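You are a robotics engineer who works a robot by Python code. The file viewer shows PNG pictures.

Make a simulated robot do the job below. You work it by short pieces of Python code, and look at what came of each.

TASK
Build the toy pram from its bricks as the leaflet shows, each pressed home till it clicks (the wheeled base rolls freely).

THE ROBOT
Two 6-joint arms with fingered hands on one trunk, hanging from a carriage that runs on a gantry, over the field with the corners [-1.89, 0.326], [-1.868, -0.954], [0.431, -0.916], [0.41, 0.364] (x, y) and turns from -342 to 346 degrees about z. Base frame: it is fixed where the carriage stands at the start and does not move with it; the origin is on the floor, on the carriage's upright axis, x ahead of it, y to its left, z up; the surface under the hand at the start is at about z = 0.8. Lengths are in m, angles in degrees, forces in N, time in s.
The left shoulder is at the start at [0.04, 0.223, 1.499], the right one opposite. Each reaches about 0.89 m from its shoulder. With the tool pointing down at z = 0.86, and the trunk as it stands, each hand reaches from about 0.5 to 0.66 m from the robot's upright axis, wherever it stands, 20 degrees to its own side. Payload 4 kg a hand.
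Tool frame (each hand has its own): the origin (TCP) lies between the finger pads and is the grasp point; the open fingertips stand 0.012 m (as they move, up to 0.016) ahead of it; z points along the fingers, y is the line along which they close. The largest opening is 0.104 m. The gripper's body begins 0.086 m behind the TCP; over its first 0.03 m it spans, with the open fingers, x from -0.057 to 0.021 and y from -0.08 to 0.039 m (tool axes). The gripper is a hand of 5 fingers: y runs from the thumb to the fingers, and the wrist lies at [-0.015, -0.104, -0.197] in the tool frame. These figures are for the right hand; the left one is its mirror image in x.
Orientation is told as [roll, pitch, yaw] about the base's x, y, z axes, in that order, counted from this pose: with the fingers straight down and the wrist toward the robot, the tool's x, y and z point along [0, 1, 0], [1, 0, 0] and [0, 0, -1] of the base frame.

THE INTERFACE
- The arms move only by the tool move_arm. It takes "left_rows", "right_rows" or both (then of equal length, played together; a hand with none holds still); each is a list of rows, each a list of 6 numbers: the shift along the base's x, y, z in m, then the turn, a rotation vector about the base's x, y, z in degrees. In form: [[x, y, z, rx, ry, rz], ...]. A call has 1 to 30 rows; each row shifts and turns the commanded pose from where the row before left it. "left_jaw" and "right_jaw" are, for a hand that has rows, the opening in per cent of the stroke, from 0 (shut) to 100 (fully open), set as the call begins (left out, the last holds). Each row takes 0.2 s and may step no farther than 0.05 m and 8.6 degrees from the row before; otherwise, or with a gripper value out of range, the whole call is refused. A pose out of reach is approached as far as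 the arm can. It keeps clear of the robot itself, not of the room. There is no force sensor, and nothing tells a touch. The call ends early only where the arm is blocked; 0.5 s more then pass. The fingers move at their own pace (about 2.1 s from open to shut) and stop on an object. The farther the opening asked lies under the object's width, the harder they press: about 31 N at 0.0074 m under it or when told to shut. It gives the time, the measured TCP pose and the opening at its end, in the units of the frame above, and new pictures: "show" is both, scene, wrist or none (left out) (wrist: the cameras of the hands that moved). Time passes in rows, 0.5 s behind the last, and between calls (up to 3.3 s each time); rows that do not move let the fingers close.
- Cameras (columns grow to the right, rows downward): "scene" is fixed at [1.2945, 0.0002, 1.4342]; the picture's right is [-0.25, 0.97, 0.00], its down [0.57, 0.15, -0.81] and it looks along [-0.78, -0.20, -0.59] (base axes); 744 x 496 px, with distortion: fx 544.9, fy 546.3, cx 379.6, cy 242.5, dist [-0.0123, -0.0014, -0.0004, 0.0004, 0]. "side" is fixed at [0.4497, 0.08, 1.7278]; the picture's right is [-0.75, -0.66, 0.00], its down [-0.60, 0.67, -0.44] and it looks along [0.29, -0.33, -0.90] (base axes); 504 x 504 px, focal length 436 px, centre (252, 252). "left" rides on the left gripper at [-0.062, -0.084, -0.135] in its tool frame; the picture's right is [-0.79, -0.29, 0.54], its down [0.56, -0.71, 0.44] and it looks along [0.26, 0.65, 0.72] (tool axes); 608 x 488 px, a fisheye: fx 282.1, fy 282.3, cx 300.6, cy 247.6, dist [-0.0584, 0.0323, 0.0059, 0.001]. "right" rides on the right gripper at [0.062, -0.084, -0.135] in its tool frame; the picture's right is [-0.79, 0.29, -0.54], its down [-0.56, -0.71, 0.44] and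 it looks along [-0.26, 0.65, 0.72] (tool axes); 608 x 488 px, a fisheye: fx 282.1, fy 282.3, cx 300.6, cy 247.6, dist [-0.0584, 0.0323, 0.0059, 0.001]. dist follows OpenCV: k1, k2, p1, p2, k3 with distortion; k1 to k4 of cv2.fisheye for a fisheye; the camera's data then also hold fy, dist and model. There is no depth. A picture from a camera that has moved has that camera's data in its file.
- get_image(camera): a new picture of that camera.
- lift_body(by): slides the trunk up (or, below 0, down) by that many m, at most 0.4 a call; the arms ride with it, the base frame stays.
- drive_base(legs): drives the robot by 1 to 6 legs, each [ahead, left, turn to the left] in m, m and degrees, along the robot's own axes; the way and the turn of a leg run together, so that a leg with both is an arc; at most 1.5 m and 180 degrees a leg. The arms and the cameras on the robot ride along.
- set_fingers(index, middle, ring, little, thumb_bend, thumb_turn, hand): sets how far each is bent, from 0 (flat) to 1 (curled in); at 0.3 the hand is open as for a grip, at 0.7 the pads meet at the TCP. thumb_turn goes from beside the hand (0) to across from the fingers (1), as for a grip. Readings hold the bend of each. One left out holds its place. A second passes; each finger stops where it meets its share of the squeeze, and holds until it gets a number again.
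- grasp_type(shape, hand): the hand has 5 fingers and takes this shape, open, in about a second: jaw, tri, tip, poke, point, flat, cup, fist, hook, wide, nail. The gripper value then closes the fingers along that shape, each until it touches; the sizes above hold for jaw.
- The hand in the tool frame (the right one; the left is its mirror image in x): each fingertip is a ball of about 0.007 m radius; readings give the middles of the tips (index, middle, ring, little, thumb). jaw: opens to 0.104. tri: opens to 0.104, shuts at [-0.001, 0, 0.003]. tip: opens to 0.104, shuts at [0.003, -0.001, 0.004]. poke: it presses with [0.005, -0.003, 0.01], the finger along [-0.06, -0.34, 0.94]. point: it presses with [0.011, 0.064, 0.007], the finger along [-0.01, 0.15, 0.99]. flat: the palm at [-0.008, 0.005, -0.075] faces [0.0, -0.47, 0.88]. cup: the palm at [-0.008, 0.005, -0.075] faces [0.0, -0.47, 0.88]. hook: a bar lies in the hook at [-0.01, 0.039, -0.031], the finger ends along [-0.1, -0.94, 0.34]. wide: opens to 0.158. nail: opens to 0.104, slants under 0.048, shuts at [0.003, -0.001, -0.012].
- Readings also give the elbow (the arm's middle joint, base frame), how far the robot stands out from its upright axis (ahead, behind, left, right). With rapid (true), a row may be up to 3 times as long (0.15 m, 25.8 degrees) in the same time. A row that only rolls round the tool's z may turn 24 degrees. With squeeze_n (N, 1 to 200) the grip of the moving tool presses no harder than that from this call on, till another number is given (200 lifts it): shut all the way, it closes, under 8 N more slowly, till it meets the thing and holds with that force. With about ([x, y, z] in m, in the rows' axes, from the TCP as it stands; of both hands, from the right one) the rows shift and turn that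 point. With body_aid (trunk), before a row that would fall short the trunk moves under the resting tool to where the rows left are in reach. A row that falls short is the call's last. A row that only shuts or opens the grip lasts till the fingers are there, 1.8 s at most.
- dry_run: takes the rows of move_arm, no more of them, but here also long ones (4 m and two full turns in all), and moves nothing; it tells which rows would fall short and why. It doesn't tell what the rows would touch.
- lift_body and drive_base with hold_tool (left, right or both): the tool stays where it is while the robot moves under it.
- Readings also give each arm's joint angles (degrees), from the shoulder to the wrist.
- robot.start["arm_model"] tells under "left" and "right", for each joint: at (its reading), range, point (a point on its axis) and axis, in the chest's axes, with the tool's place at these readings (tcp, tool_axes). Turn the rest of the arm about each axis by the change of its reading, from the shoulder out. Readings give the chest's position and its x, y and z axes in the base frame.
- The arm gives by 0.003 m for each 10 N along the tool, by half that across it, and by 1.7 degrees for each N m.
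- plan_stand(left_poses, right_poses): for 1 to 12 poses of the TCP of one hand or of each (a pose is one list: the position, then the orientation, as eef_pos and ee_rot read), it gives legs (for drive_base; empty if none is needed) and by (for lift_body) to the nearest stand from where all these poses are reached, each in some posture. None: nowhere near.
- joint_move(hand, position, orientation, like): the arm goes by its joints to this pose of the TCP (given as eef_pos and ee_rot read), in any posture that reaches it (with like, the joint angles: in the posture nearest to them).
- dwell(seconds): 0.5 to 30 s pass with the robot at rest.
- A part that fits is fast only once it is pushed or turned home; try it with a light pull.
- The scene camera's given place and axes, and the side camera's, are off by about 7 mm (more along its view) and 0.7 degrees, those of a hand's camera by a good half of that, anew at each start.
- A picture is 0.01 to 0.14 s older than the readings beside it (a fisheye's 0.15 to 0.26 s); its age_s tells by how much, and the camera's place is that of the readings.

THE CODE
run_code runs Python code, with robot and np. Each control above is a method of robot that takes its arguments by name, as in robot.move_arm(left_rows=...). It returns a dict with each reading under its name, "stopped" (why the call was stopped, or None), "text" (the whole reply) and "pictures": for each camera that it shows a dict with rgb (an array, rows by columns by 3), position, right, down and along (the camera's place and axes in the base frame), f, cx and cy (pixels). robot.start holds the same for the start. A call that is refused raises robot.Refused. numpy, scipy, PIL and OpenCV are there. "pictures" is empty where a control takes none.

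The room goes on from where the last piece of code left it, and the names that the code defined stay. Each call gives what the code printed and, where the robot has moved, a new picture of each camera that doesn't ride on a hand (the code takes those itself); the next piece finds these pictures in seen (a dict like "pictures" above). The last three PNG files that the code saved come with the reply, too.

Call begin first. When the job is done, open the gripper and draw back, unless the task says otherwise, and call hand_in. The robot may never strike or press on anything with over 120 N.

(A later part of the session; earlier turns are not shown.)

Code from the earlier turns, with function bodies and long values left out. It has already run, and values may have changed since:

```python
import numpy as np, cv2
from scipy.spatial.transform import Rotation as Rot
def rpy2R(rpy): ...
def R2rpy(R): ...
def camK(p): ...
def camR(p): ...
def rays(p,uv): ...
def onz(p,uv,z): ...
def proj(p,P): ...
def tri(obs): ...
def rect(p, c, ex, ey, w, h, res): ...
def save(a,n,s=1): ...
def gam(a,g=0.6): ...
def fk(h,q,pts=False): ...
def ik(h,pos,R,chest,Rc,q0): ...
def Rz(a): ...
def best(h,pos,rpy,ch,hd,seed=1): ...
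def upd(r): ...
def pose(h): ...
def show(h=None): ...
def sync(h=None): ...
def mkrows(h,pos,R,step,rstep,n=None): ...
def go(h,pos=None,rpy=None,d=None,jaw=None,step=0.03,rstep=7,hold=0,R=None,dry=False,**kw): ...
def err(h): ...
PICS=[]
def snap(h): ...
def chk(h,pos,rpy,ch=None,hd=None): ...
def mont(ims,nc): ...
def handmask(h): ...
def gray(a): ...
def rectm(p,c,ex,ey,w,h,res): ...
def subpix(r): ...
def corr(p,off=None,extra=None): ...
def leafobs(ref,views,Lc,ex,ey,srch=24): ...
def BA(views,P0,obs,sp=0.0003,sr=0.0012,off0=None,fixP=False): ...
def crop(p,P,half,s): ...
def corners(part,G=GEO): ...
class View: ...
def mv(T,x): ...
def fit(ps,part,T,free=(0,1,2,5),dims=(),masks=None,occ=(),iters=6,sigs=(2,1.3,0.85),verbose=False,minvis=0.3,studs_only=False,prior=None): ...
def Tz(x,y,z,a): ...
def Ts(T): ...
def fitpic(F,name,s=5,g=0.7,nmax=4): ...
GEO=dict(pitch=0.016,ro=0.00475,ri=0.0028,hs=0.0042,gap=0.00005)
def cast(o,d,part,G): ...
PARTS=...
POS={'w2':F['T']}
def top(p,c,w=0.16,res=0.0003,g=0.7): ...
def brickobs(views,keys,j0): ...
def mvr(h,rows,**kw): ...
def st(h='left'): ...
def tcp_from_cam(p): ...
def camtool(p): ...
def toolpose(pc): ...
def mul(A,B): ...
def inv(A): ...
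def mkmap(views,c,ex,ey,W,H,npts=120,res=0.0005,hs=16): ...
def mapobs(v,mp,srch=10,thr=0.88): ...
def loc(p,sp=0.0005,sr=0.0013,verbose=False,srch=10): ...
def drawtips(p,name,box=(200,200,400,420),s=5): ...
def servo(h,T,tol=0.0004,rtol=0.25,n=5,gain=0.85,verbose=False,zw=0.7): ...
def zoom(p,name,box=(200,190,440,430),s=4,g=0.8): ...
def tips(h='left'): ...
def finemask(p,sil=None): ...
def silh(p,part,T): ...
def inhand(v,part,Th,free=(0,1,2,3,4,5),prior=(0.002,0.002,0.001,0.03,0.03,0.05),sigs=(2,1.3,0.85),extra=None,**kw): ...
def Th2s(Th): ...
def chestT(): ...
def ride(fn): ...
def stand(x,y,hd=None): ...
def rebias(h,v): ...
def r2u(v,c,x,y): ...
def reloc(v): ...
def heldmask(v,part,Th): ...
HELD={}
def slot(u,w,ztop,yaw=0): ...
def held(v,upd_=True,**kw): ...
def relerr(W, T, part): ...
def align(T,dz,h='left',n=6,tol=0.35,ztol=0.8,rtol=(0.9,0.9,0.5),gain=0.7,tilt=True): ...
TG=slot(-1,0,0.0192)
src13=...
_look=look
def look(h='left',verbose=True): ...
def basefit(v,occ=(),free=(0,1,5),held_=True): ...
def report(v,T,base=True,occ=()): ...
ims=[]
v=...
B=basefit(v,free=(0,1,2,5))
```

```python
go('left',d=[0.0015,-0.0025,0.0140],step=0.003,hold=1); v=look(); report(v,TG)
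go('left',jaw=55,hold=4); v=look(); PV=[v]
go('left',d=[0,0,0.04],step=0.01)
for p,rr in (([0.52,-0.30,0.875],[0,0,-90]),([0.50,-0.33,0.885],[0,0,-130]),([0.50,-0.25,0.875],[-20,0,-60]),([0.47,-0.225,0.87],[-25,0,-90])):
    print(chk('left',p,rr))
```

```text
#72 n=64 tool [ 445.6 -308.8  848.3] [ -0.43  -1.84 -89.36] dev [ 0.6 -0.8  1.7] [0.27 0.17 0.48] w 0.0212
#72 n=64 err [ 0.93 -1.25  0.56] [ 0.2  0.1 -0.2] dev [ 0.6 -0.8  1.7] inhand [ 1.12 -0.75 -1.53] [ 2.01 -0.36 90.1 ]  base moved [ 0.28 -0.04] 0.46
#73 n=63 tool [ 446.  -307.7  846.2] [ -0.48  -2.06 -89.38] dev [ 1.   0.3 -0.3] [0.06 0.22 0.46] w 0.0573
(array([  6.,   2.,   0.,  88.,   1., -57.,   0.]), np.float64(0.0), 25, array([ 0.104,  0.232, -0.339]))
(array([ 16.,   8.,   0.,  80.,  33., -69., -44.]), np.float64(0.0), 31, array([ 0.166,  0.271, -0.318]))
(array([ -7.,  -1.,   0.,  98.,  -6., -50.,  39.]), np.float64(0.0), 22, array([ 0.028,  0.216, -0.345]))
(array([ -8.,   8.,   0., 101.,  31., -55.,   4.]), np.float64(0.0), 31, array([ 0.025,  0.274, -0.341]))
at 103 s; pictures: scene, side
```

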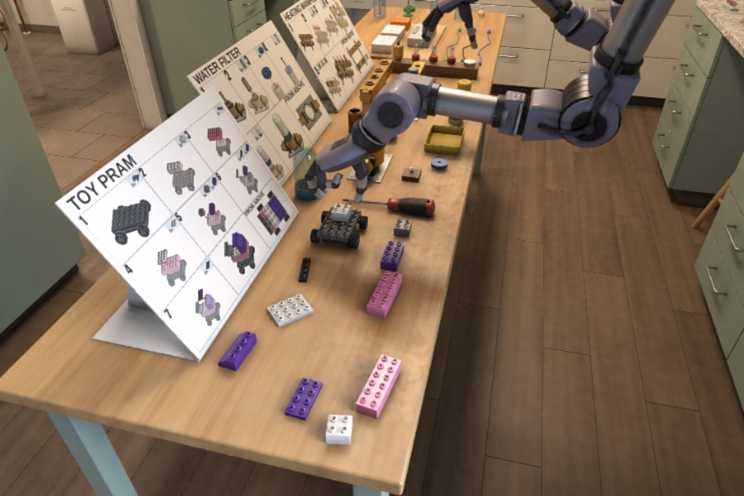

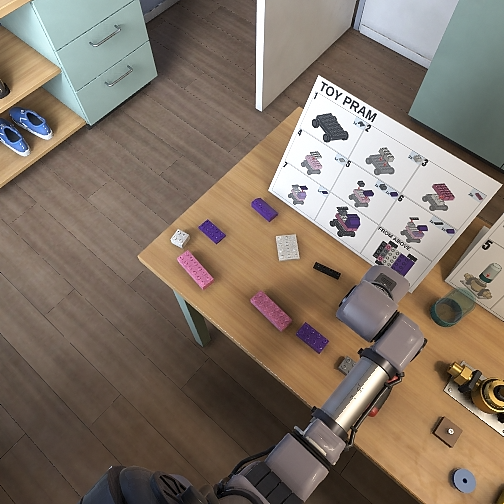

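```python
PV=[]
for p,rr in (([0.52,-0.30,0.885],[0,0,-90]),([0.50,-0.33,0.885],[0,0,-130]),([0.50,-0.25,0.885],[-20,0,-60]),([0.51,-0.26,0.875],[-30,0,-90])):
    go('left',p,rr,hold=2); PV.append(look())
ms=[finemask(v['raw']) for v in PV]
Fw=fit(PV,PARTS['w2'],mul(TG,(np.array([0.0003,0,0.002]),np.eye(3))),masks=ms,free=(0,1,2,3,4,5),studs_only=False)
Fb=fit(PV,PARTS['base'],POS['base'],masks=ms,studs_only=True,occ=[(PARTS['w2'],Fw['T'])])
print(Ts(Fw['T']),Ts(Fb['T']),'rel',Ts(mul(inv(Fb['T']),Fw['T'])))
fitpic(Fw,'b.png',s=5)
def cropv(v,P,half,s,g=0.7):
    u=proj(v,P)[0]; x,y=int(u[0]),int(u[1]); a=np.pad(v['rgb'],((200,200),(200,200),(0,0)))[y+200-half:y+200+half,x+200-half:x+200+half]
    return gam(cv2.resize(a,None,fx=s,fy=s,interpolation=cv2.INTER_CUBIC),g)
save(mont([cropv(v,TG[0]-[0,0,0.015],60,7) for v in PV[2:]],2),'a.png')
```

```text
#74 n=86 tool [ 520.7 -300.5  884.3] [ -0.29  -0.01 -89.74] dev [ 0.7 -0.5 -0.7] [-0.01  0.29  0.26] w 0.0573
#75 n=80 tool [ 502.4 -331.5  885.3] [   0.02   -0.09 -129.75] dev [ 2.4 -1.5  0.3] [-0.09  0.04  0.25] w 0.0573
#76 n=136 tool [ 500.9 -248.7  885.2] [-20.49   0.03 -59.54] dev [0.9 1.3 0.2] [-0.22  0.44  0.46] w 0.0573
#77 n=129 tool [ 511.8 -260.   875.1] [-29.99   0.22 -89.65] dev [1.8 0.  0.1] [ 0.22 -0.01  0.35] w 0.0573
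[ 446.43 -307.71  850.69] [-0.14  0.08  1.24] [ 462.48 -306.8   829.98] [0.   0.   1.58] rel [-16.07  -0.47  20.71] [-0.14  0.08 -0.35]
at 110 s; pictures: scene, side, b.png, a.png
```

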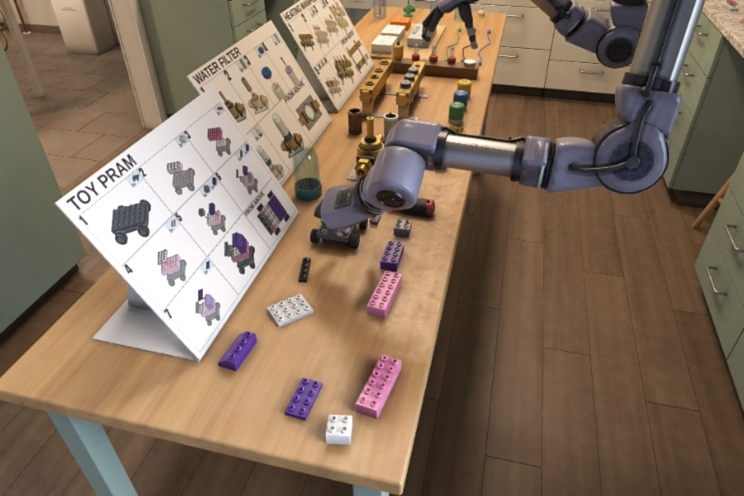

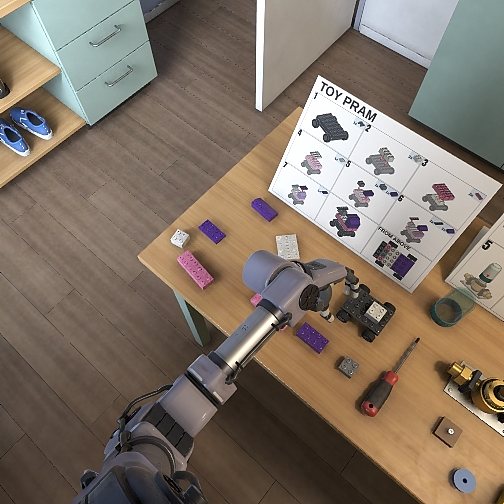

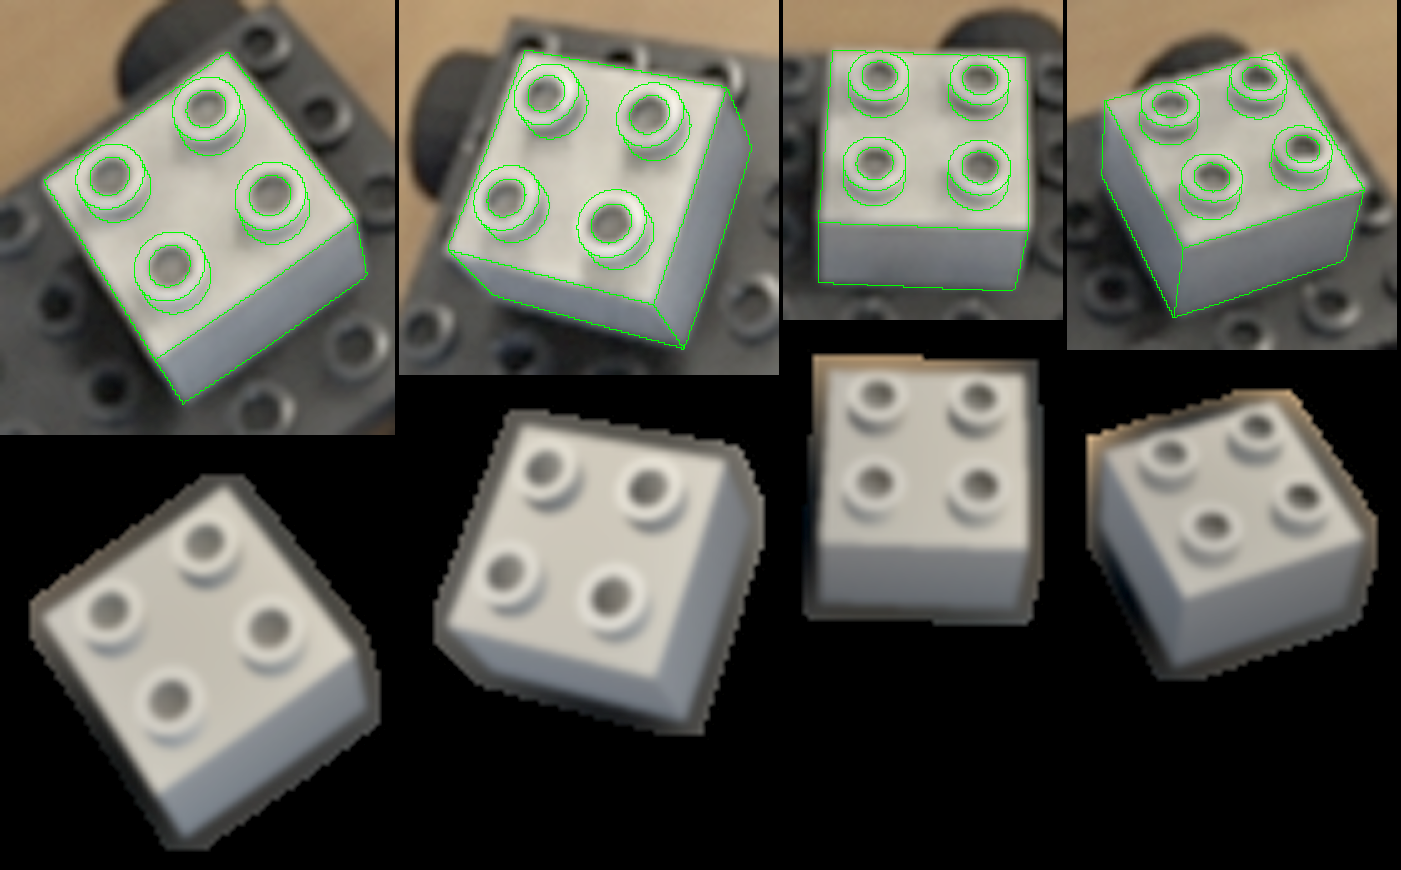

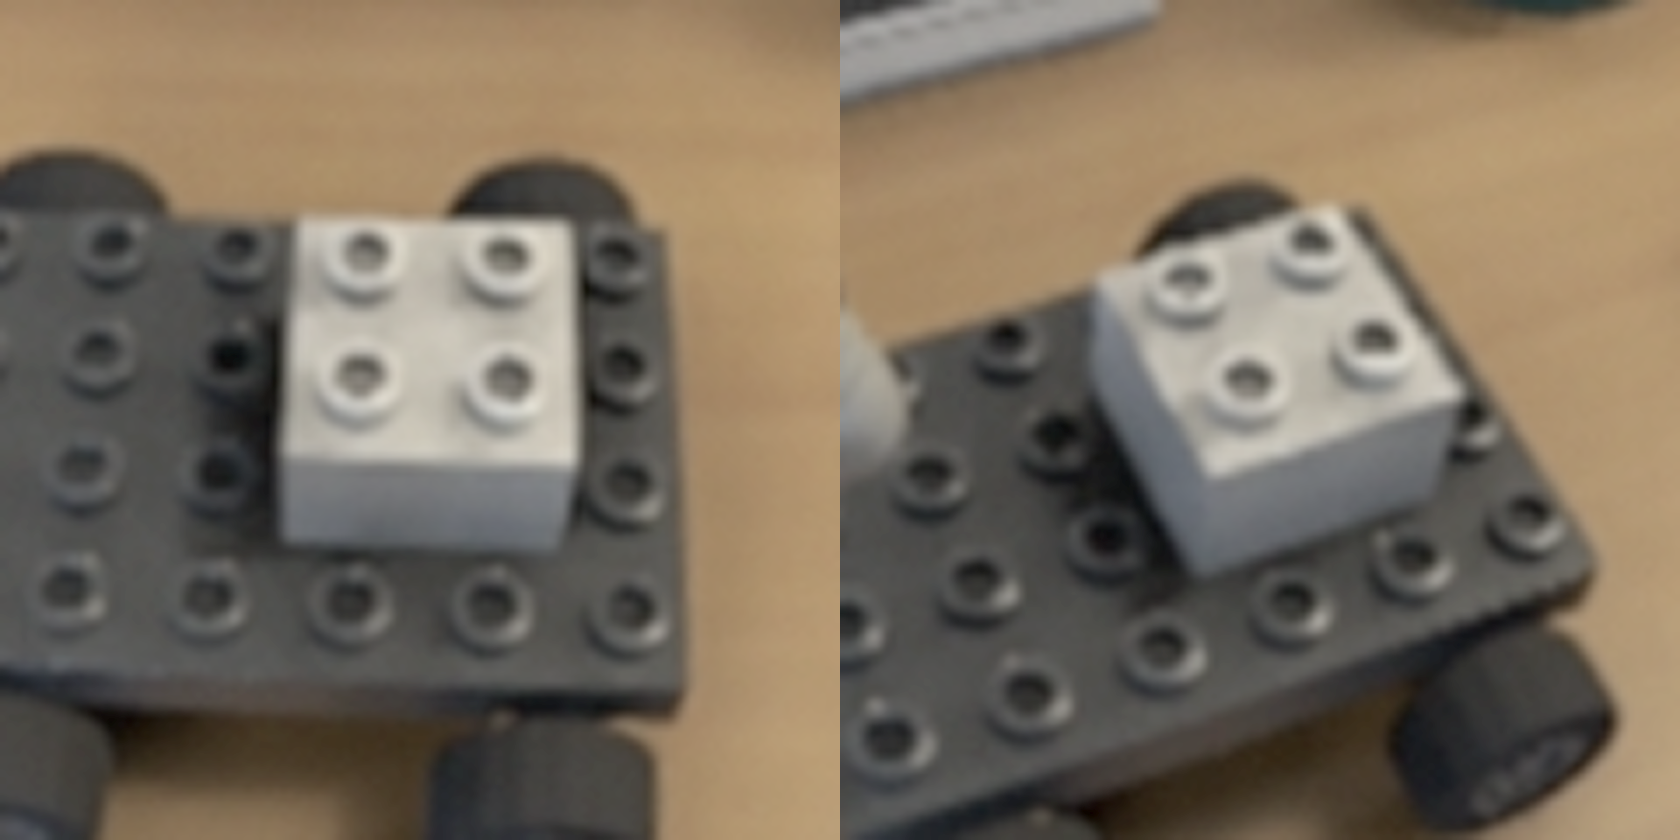

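```python
POS['base']=(np.array([Fb['T'][0][0],Fb['T'][0][1],0.830]),Fb['T'][1])
F2=fit(PV,PARTS['base'],POS['base'],masks=ms,studs_only=False,occ=[(PARTS['w2'],Fw['T'])],dims=('hs','H'),sigs=(1.3,0.85)); print(Ts(F2['T']),F2['G'],F2['part'],F2['sd']*1e3)
F3=fit(PV,PARTS['w2'],Fw['T'],masks=ms,dims=('hs','H'),sigs=(0.85,)); print(Ts(F3['T']),F3['G'],F3['part'],F3['sd']*1e3)
def wire(v,items,P,half=60,s=8,g=0.6,studs=True):
    u=proj(v,P)[0]; x,y=int(u[0]),int(u[1]); a=cropv(v,P,half,s,g).copy()
    for part,T,col in items:
        A=part['nx']*0.008;B=part['ny']*0.008;H=part['H']; segs=[]
        c=[(-A,-B),(A,-B),(A,B),(-A,B)]
        for i in range(4):
            p,q=c[i],c[(i+1)%4]; segs+=[((*p,0),(*q,0)),((*p,-H),(*q,-H)),((*p,0),(*p,-H))]
        L=[np.linspace(p,q,12) for p,q in segs]
        if studs:
            th=np.linspace(0,2*np.pi,24)
            for i in range(part['nx']):
                for j in range(part['ny']-1 if part.get('slope') else 0,part['ny']): L.append(np.c_[(i-(part['nx']-1)/2)*0.016+GEO['ro']*np.cos(th),(j-(part['ny']-1)/2)*0.016+GEO['ro']*np.sin(th),np.full(24,GEO['hs'])])
        for l in L:
            uv=(proj(v,l@T[1].T+T[0])-[x-half,y-half]+.5)*s-.5; cv2.polylines(a,[np.round(uv).astype(np.int32)],False,col,1,cv2.LINE_AA)
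    return a
save(mont([wire(v,[(PARTS['base'],POS['base'],(0,255,0)),(PARTS['w2'],slot(-1,0,0.0192),(255,0,0))],POS['base'][0],80,6) for v in PV[2:]],2),'a.png')
```

```text
[ 462.6  -306.98  829.56] [0.   0.   1.61] {'pitch': 0.016, 'ro': 0.00475, 'ri': 0.0028, 'hs': np.float64(0.004634515042532746), 'gap': 5e-05} {'nx': 6, 'ny': 4, 'H': np.float64(0.02288986746288546)} [0.04833905 0.06896749 0.12156917 1.01469435 0.16373273 0.60246571]
[ 446.42 -307.71  850.88] [-0.14  0.08  1.22] {'pitch': 0.016, 'ro': 0.00475, 'ri': 0.0028, 'hs': np.float64(0.0039924680041420494), 'gap': 5e-05} {'nx': 2, 'ny': 2, 'H': np.float64(0.01975174769609342)} [0.02807185 0.0521255  0.08219414 1.73919962 0.09722069 0.24279842]
at 110 s; pictures: a.png
```

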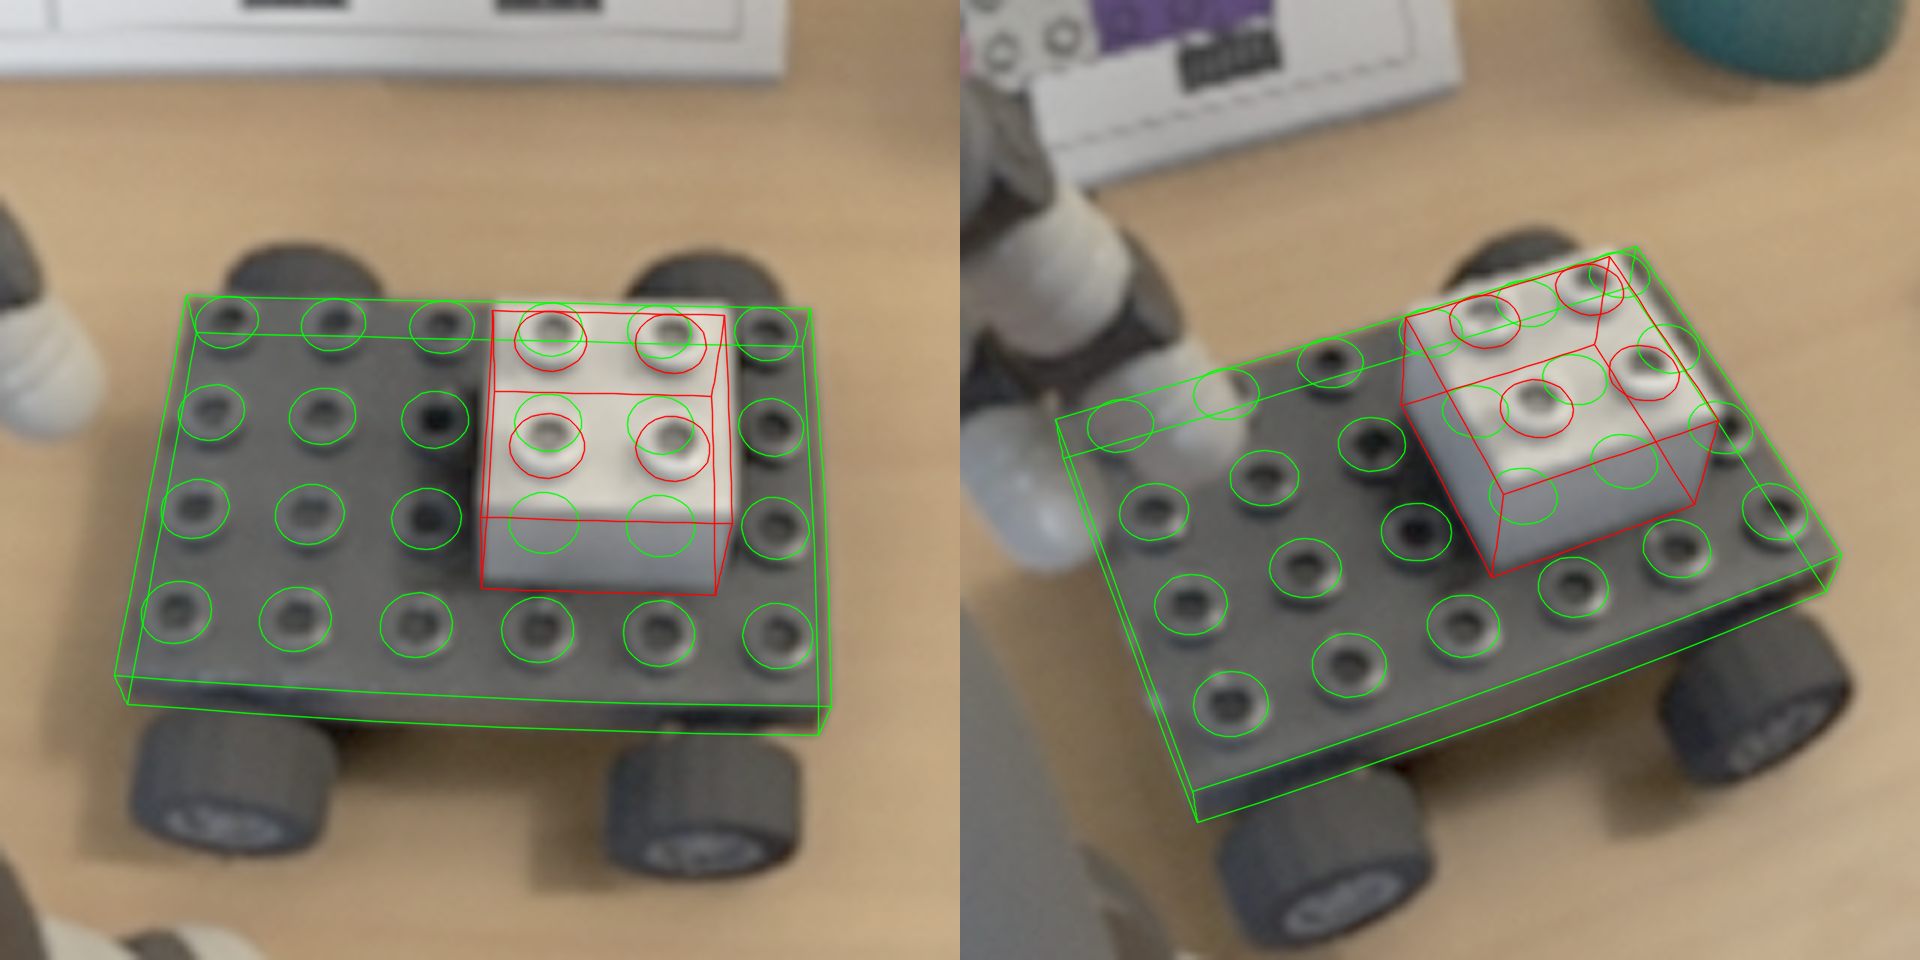

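```python
c=slot(-1,0,0.0192)[0]
go('left',[0.50,-0.29,0.90],[0,0,-88.4],jaw=0,squeeze_n=10)
go('left',[c[0]-0.001,c[1]+0.001,0.885],hold=3); tips()
v=servo('left',(np.array([c[0]-0.001,c[1]+0.001,0.873]),rpy2R([0,0,-88.4])),n=2,tol=0.0006,rtol=0.6); tips()
ims=[zoom(v,None,s=2.5)]
for i in range(8):
    go('left',d=[0,0,-0.002],hold=1); v=look()
    if i%2: ims.append(zoom(v,None,s=2.5))
tips(); save(mont(ims,3),'a.png')
```

```text
left tips [[-5.8, 4.0, 4.3], [10.2, 2.0, 2.8], [0.1, -4.6, 2.6]] w 0.0 bend [0.7, 0.72, 0.99, 1.0, 0.7, 1.0]
servo 2 left over [ 0.21 -0.8  -0.17] [-0.06  0.08 -0.23] dev [0.8 1.5 1.8] n 62
left tips [[-5.8, 4.0, 4.3], [10.2, 2.0, 2.8], [-0.1, -3.4, 1.2]] w 0.0 bend [0.7, 0.72, 1.0, 1.0, 0.7, 1.0]
#81 n=62 tool [ 445.7 -305.9  871.2] [  0.18   0.13 -88.2 ] dev [1.2 1.  1.8] [-0.1   0.34  0.63] w 0.0
#82 n=62 tool [ 446.1 -305.6  869.4] [  0.18   0.18 -88.68] dev [1.7 1.3 2. ] [-0.05  0.33  0.15] w 0.0
#83 n=62 tool [ 445.3 -306.6  868.4] [  0.16   0.05 -88.67] dev [0.9 0.3 3. ] [-0.18  0.36  0.16] w 0.0
#84 n=62 tool [ 445.7 -307.   868.3] [  0.21   0.05 -88.65] dev [ 1.2 -0.1  4.9] [-0.18  0.3   0.18] w 0.0
#85 n=63 tool [ 445.9 -308.1  867.2] [  0.18  -0.1  -88.64] dev [ 1.5 -1.2  5.8] [-0.33  0.33  0.18] w 0.0
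#86 n=63 tool [ 446.3 -308.7  866.8] [  0.18  -0.15 -88.64] dev [ 1.8 -1.8  7.4] [-0.38  0.33  0.19] w 0.0
#87 n=62 tool [ 446.5 -309.8  866.2] [  0.12  -0.39 -88.65] dev [ 2.  -2.9  8.8] [-0.62  0.38  0.18] w 0.0
#88 n=61 tool [ 446.9 -311.3  865.7] [  0.08  -0.55 -88.68] dev [ 2.5 -4.4 10.3] [-0.78  0.42  0.15] w 0.0
left tips [[-4.4, 0.1, 3.2], [9.7, 0.1, 1.4], [1.2, -6.2, 2.9]] w 0.0 bend [0.72, 0.72, 1.0, 1.0, 0.7, 1.0]
at 120 s; pictures: scene, side, a.png
```

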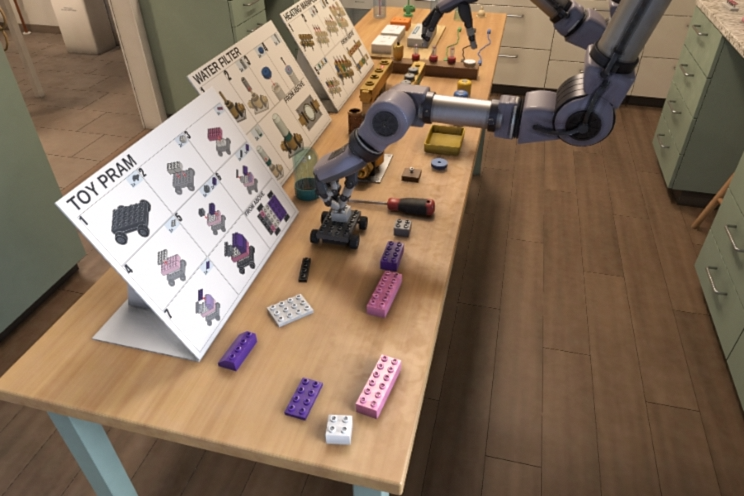

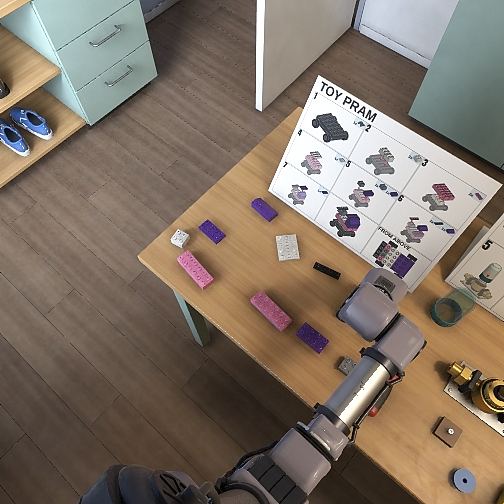

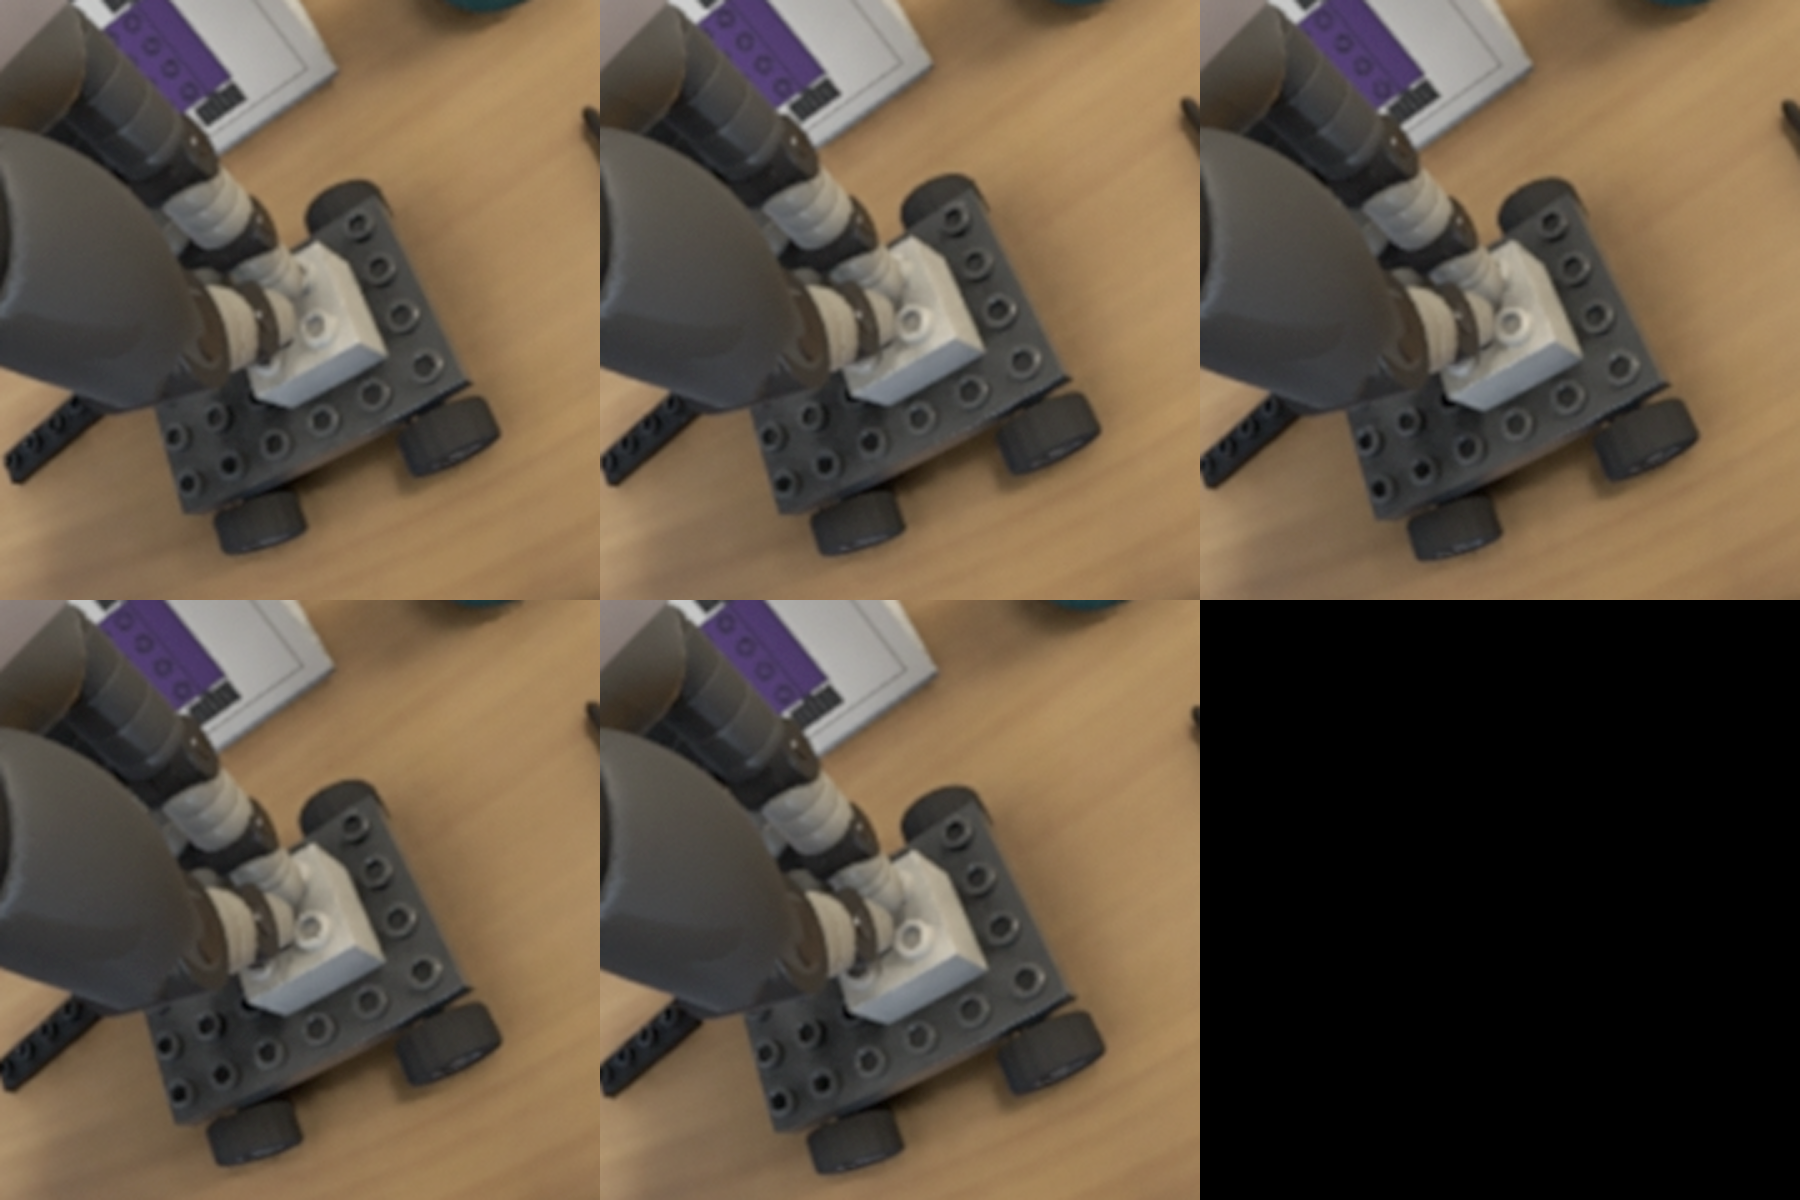

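```python
def gapfit(v,key,u,w,ztop,yaw=0,z0=0.0015,occ=(),extra=None,pic=None):
    m=finemask(v['raw']); part=PARTS[key]
    if extra is not None: m=m&extra
    T=slot(u,w,ztop+z0,yaw)
    B=fit([v],PARTS['base'],POS['base'],masks=[m],studs_only=True,sigs=(2,1.3,0.85),free=(0,1,5),minvis=0.03,occ=list(occ)+[(part,T)],prior=(0.003,0.003,0.001,0.02,0.02,0.03))['T']
    T=mul(B,mul(inv(POS['base']),T))
    F=fit([v],part,T,masks=[m],free=(2,),sigs=(1.3,0.85),minvis=0.05)
    F2=fit([v],part,F['T'],masks=[m],free=(0,1,2),sigs=(0.85,),minvis=0.05)
    if pic: fitpic(F,pic,s=6)
    return round((F['T'][0][2]-B[0][2]-ztop)*1e3,2),((mul(inv(B),F2['T'])[0]-[u*.016,w*.016,ztop])*1e3).round(2),((B[0]-POS['base'][0])*1e3)[:2].round(2)
def lk(i):
    w=loc(PICS[i]); w['tool']=toolpose(w); w['raw']=PICS[i]; return w
for i in (73,80,82,84,86,87,88): print(i,gapfit(lk(i),'w2',-1,0,0.0192,pic='a.png'))
```

```text
73 (np.float64(2.3), array([ 0.42, -0.49,  1.47]), array([-0.34,  0.25]))
80 (np.float64(2.56), array([ 0.1 , -0.07,  2.35]), array([-0.32,  0.34]))
82 (np.float64(2.36), array([ 0.16, -0.35,  1.65]), array([-0.04,  0.39]))
84 (np.float64(2.24), array([ 0.32, -1.11,  0.19]), array([0.41, 0.4 ]))
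86 (np.float64(1.95), array([ 0.02, -0.53,  1.09]), array([0.5 , 0.41]))
87 (np.float64(1.9), array([ 0.26, -0.61,  0.68]), array([0.37, 0.39]))
88 (np.float64(1.97), array([ 0.1 , -0.45,  1.13]), array([0.93, 0.42]))
at 120 s; pictures: a.png
```

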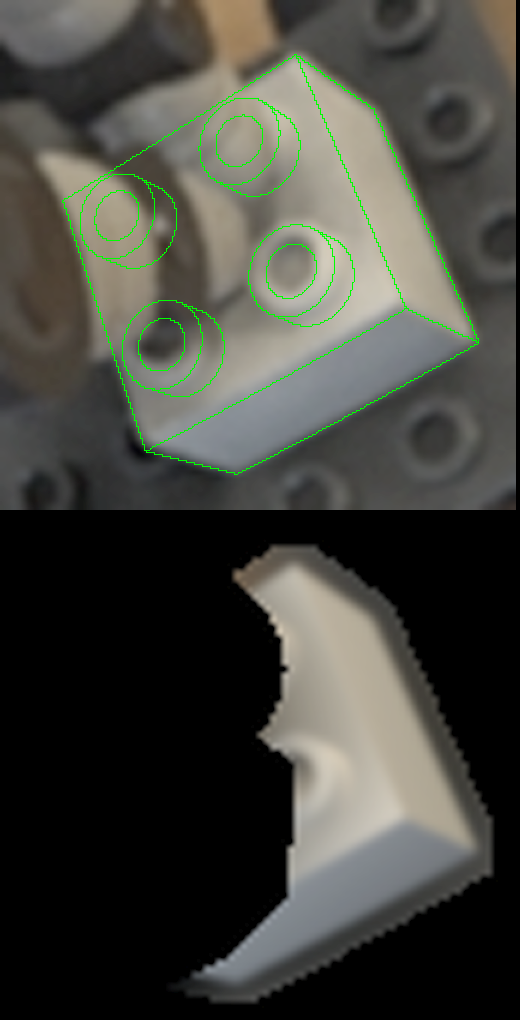

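```python
ims=[]
for i in range(6):
    go('left',d=[-0.0004,0.0012,-0.002],hold=1); v=look(); g=gapfit(v,'w2',-1,0,0.0192); print('   ',g); ims.append(zoom(v,None,s=2.5))
    if g[0]<0.9 or v['dev'][2]>20: break
tips(); save(mont(ims,3),'a.png')
```

```text
#89 n=62 tool [ 446.8 -310.8  865.3] [  0.04  -0.55 -88.68] dev [ 2.7 -5.1 11.8] [-0.78  0.46  0.15] w 0.0
    (np.float64(0.82), array([0.02, 0.01, 0.8 ]), array([0.83, 0.38]))
left tips [[-4.4, 0.1, 3.2], [9.7, 0.1, 1.4], [1.5, -5.1, 2.7]] w 0.0 bend [0.72, 0.72, 1.0, 1.0, 0.7, 1.0]
at 121 s; pictures: scene, side, a.png
```

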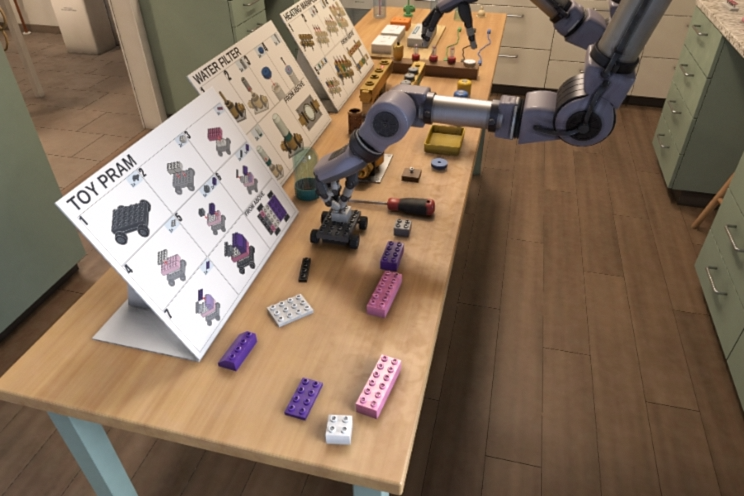

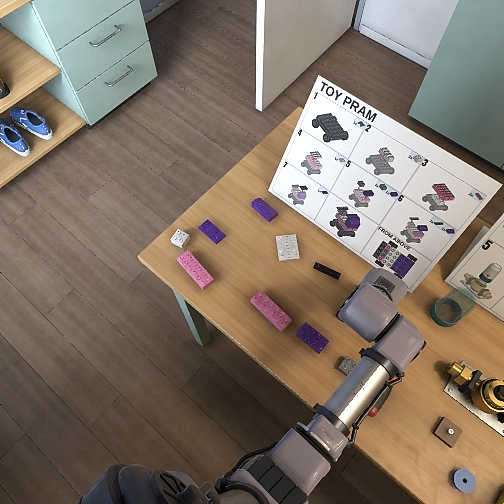

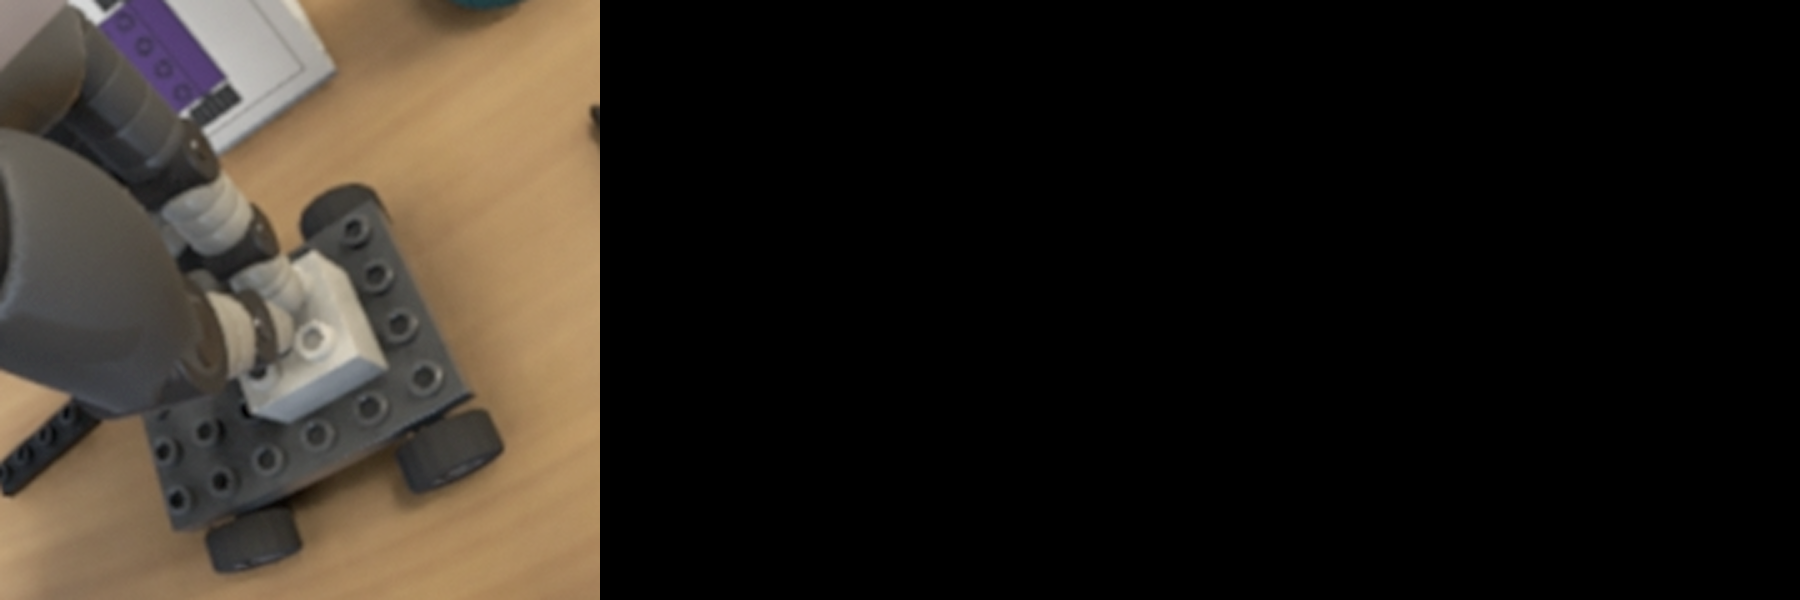

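```python
for i in range(3):
    go('left',d=[-0.0004,0.0012,-0.002],hold=2); v=look(); g=gapfit(v,'w2',-1,0,0.0192); print('   ',g)
go('left',d=[0.0016,-0.0048,0.018],step=0.005); go('left',d=[0,0,0.02])
src14 = r'''
def survey(poses=None,h='left'):
    out=[]
    for p,rr in poses:
        go(h,p,rr,hold=2); out.append(look(h,verbose=False))
    return out
'''
exec(src14)
PV=survey((([0.52,-0.30,0.885],[0,0,-90]),([0.50,-0.33,0.885],[0,0,-130]),([0.50,-0.25,0.885],[-20,0,-60]),([0.51,-0.26,0.875],[-30,0,-90])))
ms=[finemask(v['raw']) for v in PV]
Fw=fit(PV,PARTS['w2'],slot(-1,0,0.0195),masks=ms,free=(0,1,2,3,4,5))
Fb=fit(PV,PARTS['base'],POS['base'],masks=ms,studs_only=True,occ=[(PARTS['w2'],Fw['T'])])
print(Ts(Fw['T']),Ts(Fb['T']),'rel',Ts(mul(inv(Fb['T']),Fw['T'])))
POS['base']=(np.array([Fb['T'][0][0],Fb['T'][0][1],0.830]),Fb['T'][1])
save(mont([wire(v,[(PARTS['base'],POS['base'],(0,255,0)),(PARTS['w2'],slot(-1,0,0.0192),(255,0,0))],POS['base'][0],80,6) for v in PV[2:]],2),'a.png')
```

```text
#90 n=62 tool [ 446.3 -311.2  865. ] [ -0.01  -0.78 -88.65] dev [ 2.7 -6.7 13.6] [-1.02  0.51  0.17] w 0.0
    (np.float64(0.62), array([ 0.15, -0.09,  0.38]), array([0.41, 0.37]))
#91 n=62 tool [ 445.9 -311.3  864.9] [ -0.03  -0.93 -88.64] dev [ 2.7 -8.  15.5] [-1.16  0.52  0.19] w 0.0
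    (np.float64(0.73), array([ 0.34, -0.35, -0.18]), array([-0.06,  0.39]))
#92 n=63 tool [ 445.6 -311.5  864.8] [ -0.05  -1.07 -88.61] dev [ 2.8 -9.4 17.4] [-1.3   0.53  0.21] w 0.0
    (np.float64(0.61), array([ 0.13, -0.11,  0.3 ]), array([-0.27,  0.36]))
[ 445.7  -307.44  849.25] [-0.63  0.35  1.48] [ 461.87 -306.89  830.02] [0.   0.   1.63] rel [-16.18  -0.09  19.23] [-0.63  0.35 -0.15]
at 132 s; pictures: scene, side, a.png
```

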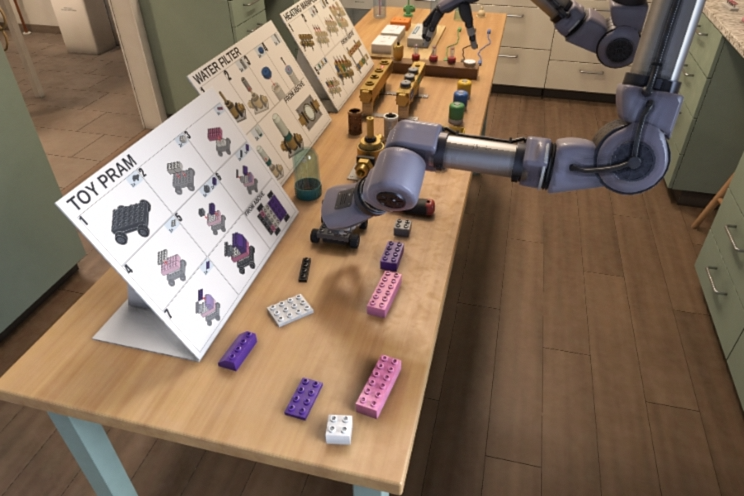

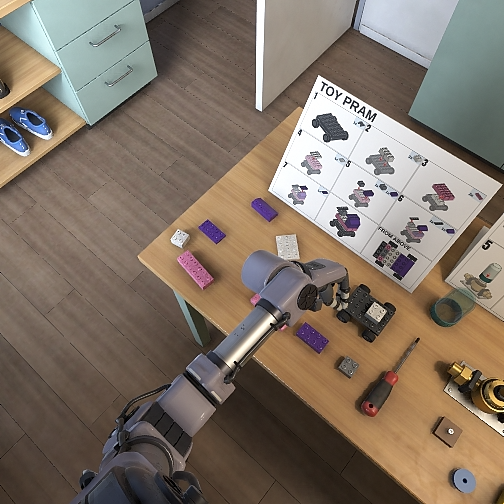

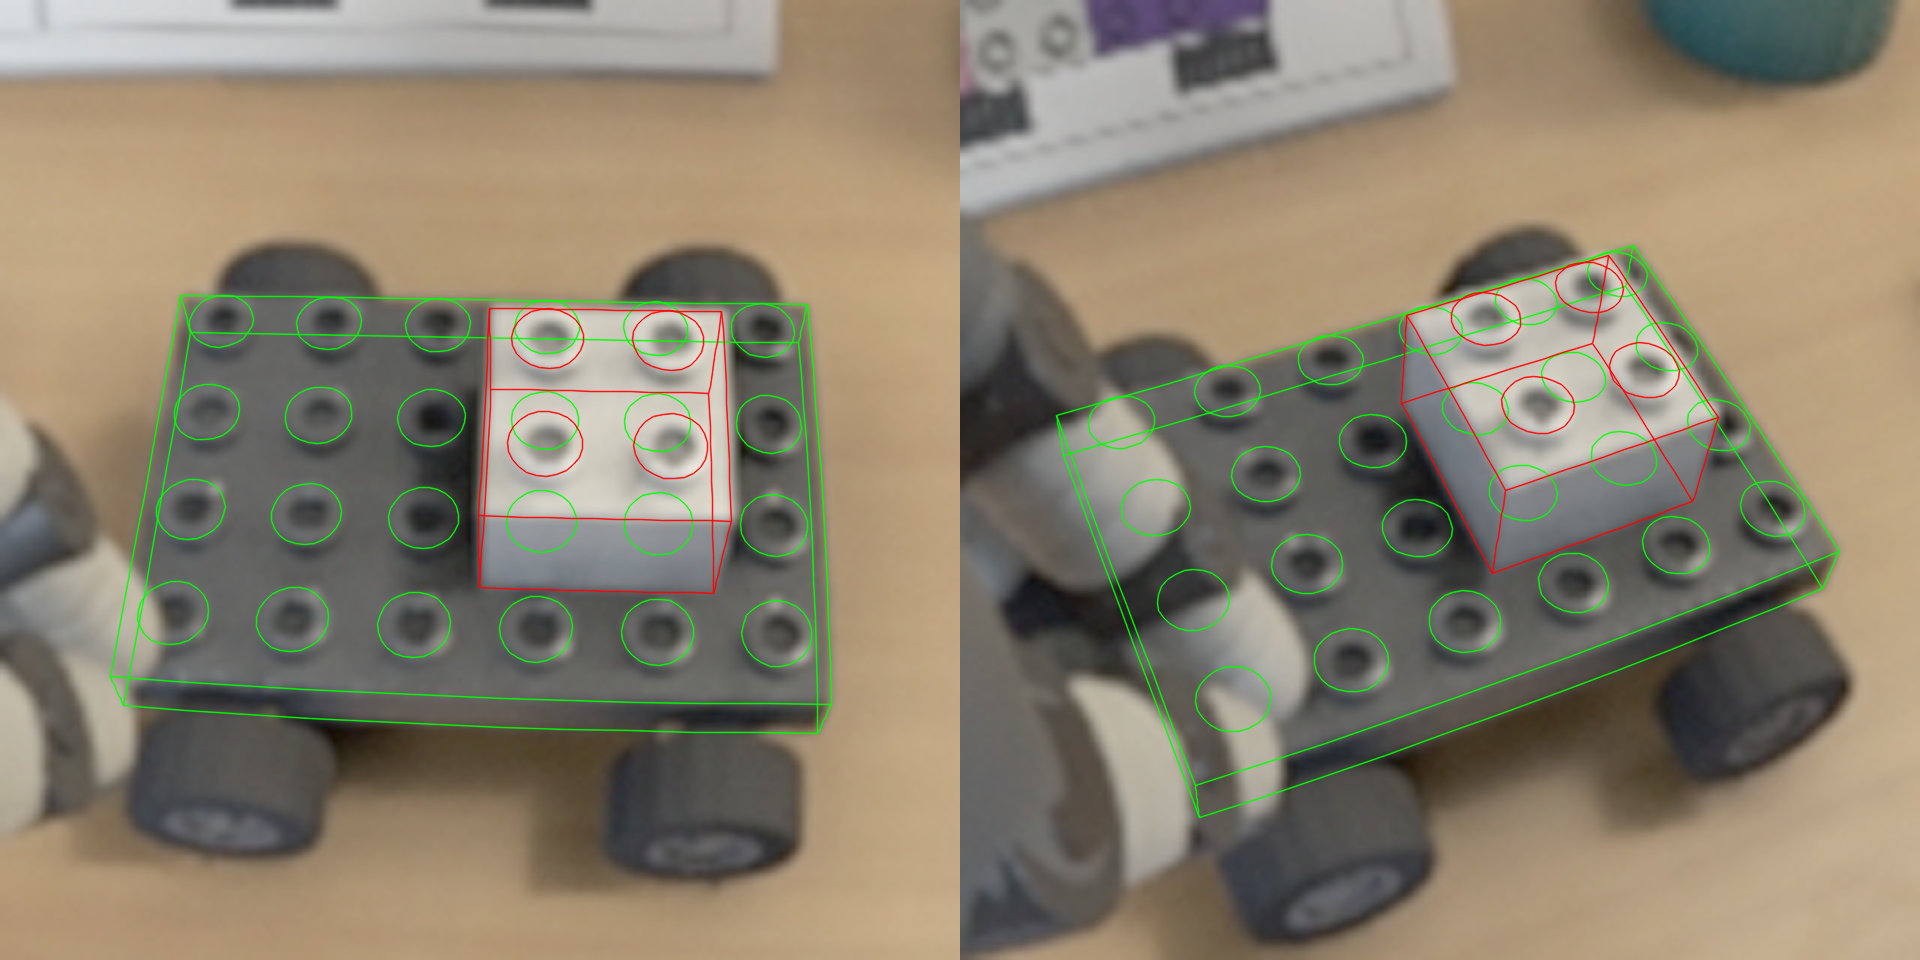

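```python
src15 = r'''
BUILT=[]   # (key,u,w,ztop,yaw)
def occs(B=None): return [(PARTS[k],slot(u,w,z,y)) for k,u,w,z,y in BUILT]
def yawof(T): return np.degrees(np.arctan2(T[1][1,0],T[1][0,0]))
def refit(key,v):
    F=fit([v],PARTS[key],POS[key],masks=[finemask(v['raw'],silh(v,PARTS[key],POS[key]))],free=(0,1,5),minvis=0.2)
    print('refit',key,Ts(F['T']),'shift',((F['T'][0]-POS[key][0])*1e3).round(2)); POS[key]=F['T']; return F
def approach(key,dyaw,ztcp,jaw,off=(0,0),h='left',zh=0.905):
    def tgt(z):
        R=rpy2R([0,0,yawof(POS[key])+dyaw]); c=POS[key][0]+R@np.array([off[0],off[1],0]); return np.array([c[0],c[1],z]),R
    T=tgt(zh); go(h,T[0],R=T[1],jaw=jaw,hold=1); v=look(h); rebias(h,v)
    T=tgt(ztcp+0.035); go(h,T[0],R=T[1],hold=2); v=look(h); refit(key,v)
    T=tgt(ztcp+0.02); go(h,T[0],R=T[1],hold=1); v=servo(h,T,tol=0.0007,rtol=0.6,n=2)
    return tgt(ztcp)
def descend(T,h='left'):
    v=look(h,verbose=False); go(h,d=T[0]-v['tool'][0],step=0.006,hold=1); return servo(h,T,tol=0.0007,rtol=0.7,n=2)
def close(key,sq,h='left',hold=7):
    go(h,jaw=0,hold=hold,squeeze_n=sq); v=look(h); tips(h)
    Th0=mul(inv(v['tool']),POS[key]); print('before',Th2s(Th0))
    F=inhand(v,PARTS[key],Th0,free=(0,1,5),prior=(0.004,0.004,0.001,0.03,0.03,0.08),sigs=(3,2,1.3)); F=inhand(v,PARTS[key],F['T'],sigs=(1.3,0.85)); print('after',Th2s(F['T']))
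    HELD.update(key=key,part=PARTS[key],Th=F['T'],F=F); return v
def lift(dz=0.08,h='left'):
    go(h,d=[0,0,0.02],step=0.006,hold=1); v=look(h); held(v,sigs=(2,1.3,0.85)); print('lifted',Th2s(HELD['Th'])); go(h,d=[0,0,dz-0.02]); return v
'''
open('lib15.py','w').write(src15); exec(src15)
BUILT.append(('w2',-1,0,0.0192,0))
go('left',[0.56,-0.24,0.93],[0,0,-90])
stand(0.39,0.22)
T=approach('w1',-90,0.8172,48); v=descend(T); a=zoom(v,None)
v=close('w1',25); b=zoom(v,None); v=lift(0.09); save(np.hstack([a,b]),'a.png'); drawtips(v['raw'],'b.png')
```

```text
chest [0.39, 0.2183, 1.4198] [0.3941, 0.2179, -90.2]
#97 n=31 tool [ 900.9 -163.3  904.2] [ -0.18   0.2  -77.7 ] dev [ 2.3  1.5 -0.8] [0.16 0.22 0.33] w 0.0477
#98 n=20 tool [ 897.7 -165.3  851.5] [ -0.35  -0.15 -77.92] dev [-0.9 -0.5 -0.7] [-0.22  0.31  0.11] w 0.0477
refit w1 [ 897.66 -165.84  816.7 ] [ 0.    0.   11.52] shift [-0.9  -1.06  0.  ]
servo 2 left over [-1.52  0.32 -0.55] [0.14 0.17 0.26] dev [1.  0.8 0.3] n 14
servo 2 left over [-1.56 -0.45 -0.66] [ 0.08  0.28 -0.15] dev [-1.6  1.2  0.6] n 11
#108 n=11 tool [ 899.9 -165.4  818.3] [  0.23  -0.16 -78.25] dev [-0.9  1.2  1. ] [-0.22  0.25  0.36] w 0.0203
left tips [[-6.6, 18.2, 4.1], [10.6, 19.3, 4.1], [1.3, -21.3, 2.7]] w 0.0203 bend [0.61, 0.61, 1.0, 1.0, 0.59, 1.0]
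before [-2.34 -0.03  1.57] [ 0.16  0.23 89.77]
after [-2.04 -0.74  0.92] [ 0.57  0.63 89.2 ]
#109 n=13 tool [ 899.6 -165.   836.8] [  0.29  -0.16 -78.2 ] dev [-1.2  1.6 -0.4] [-0.22  0.18  0.41] w 0.0203
lifted [-1.98 -0.57  1.3 ] [ 0.39  0.26 89.5 ]
at 147 s; pictures: scene, side, a.png, b.png
```

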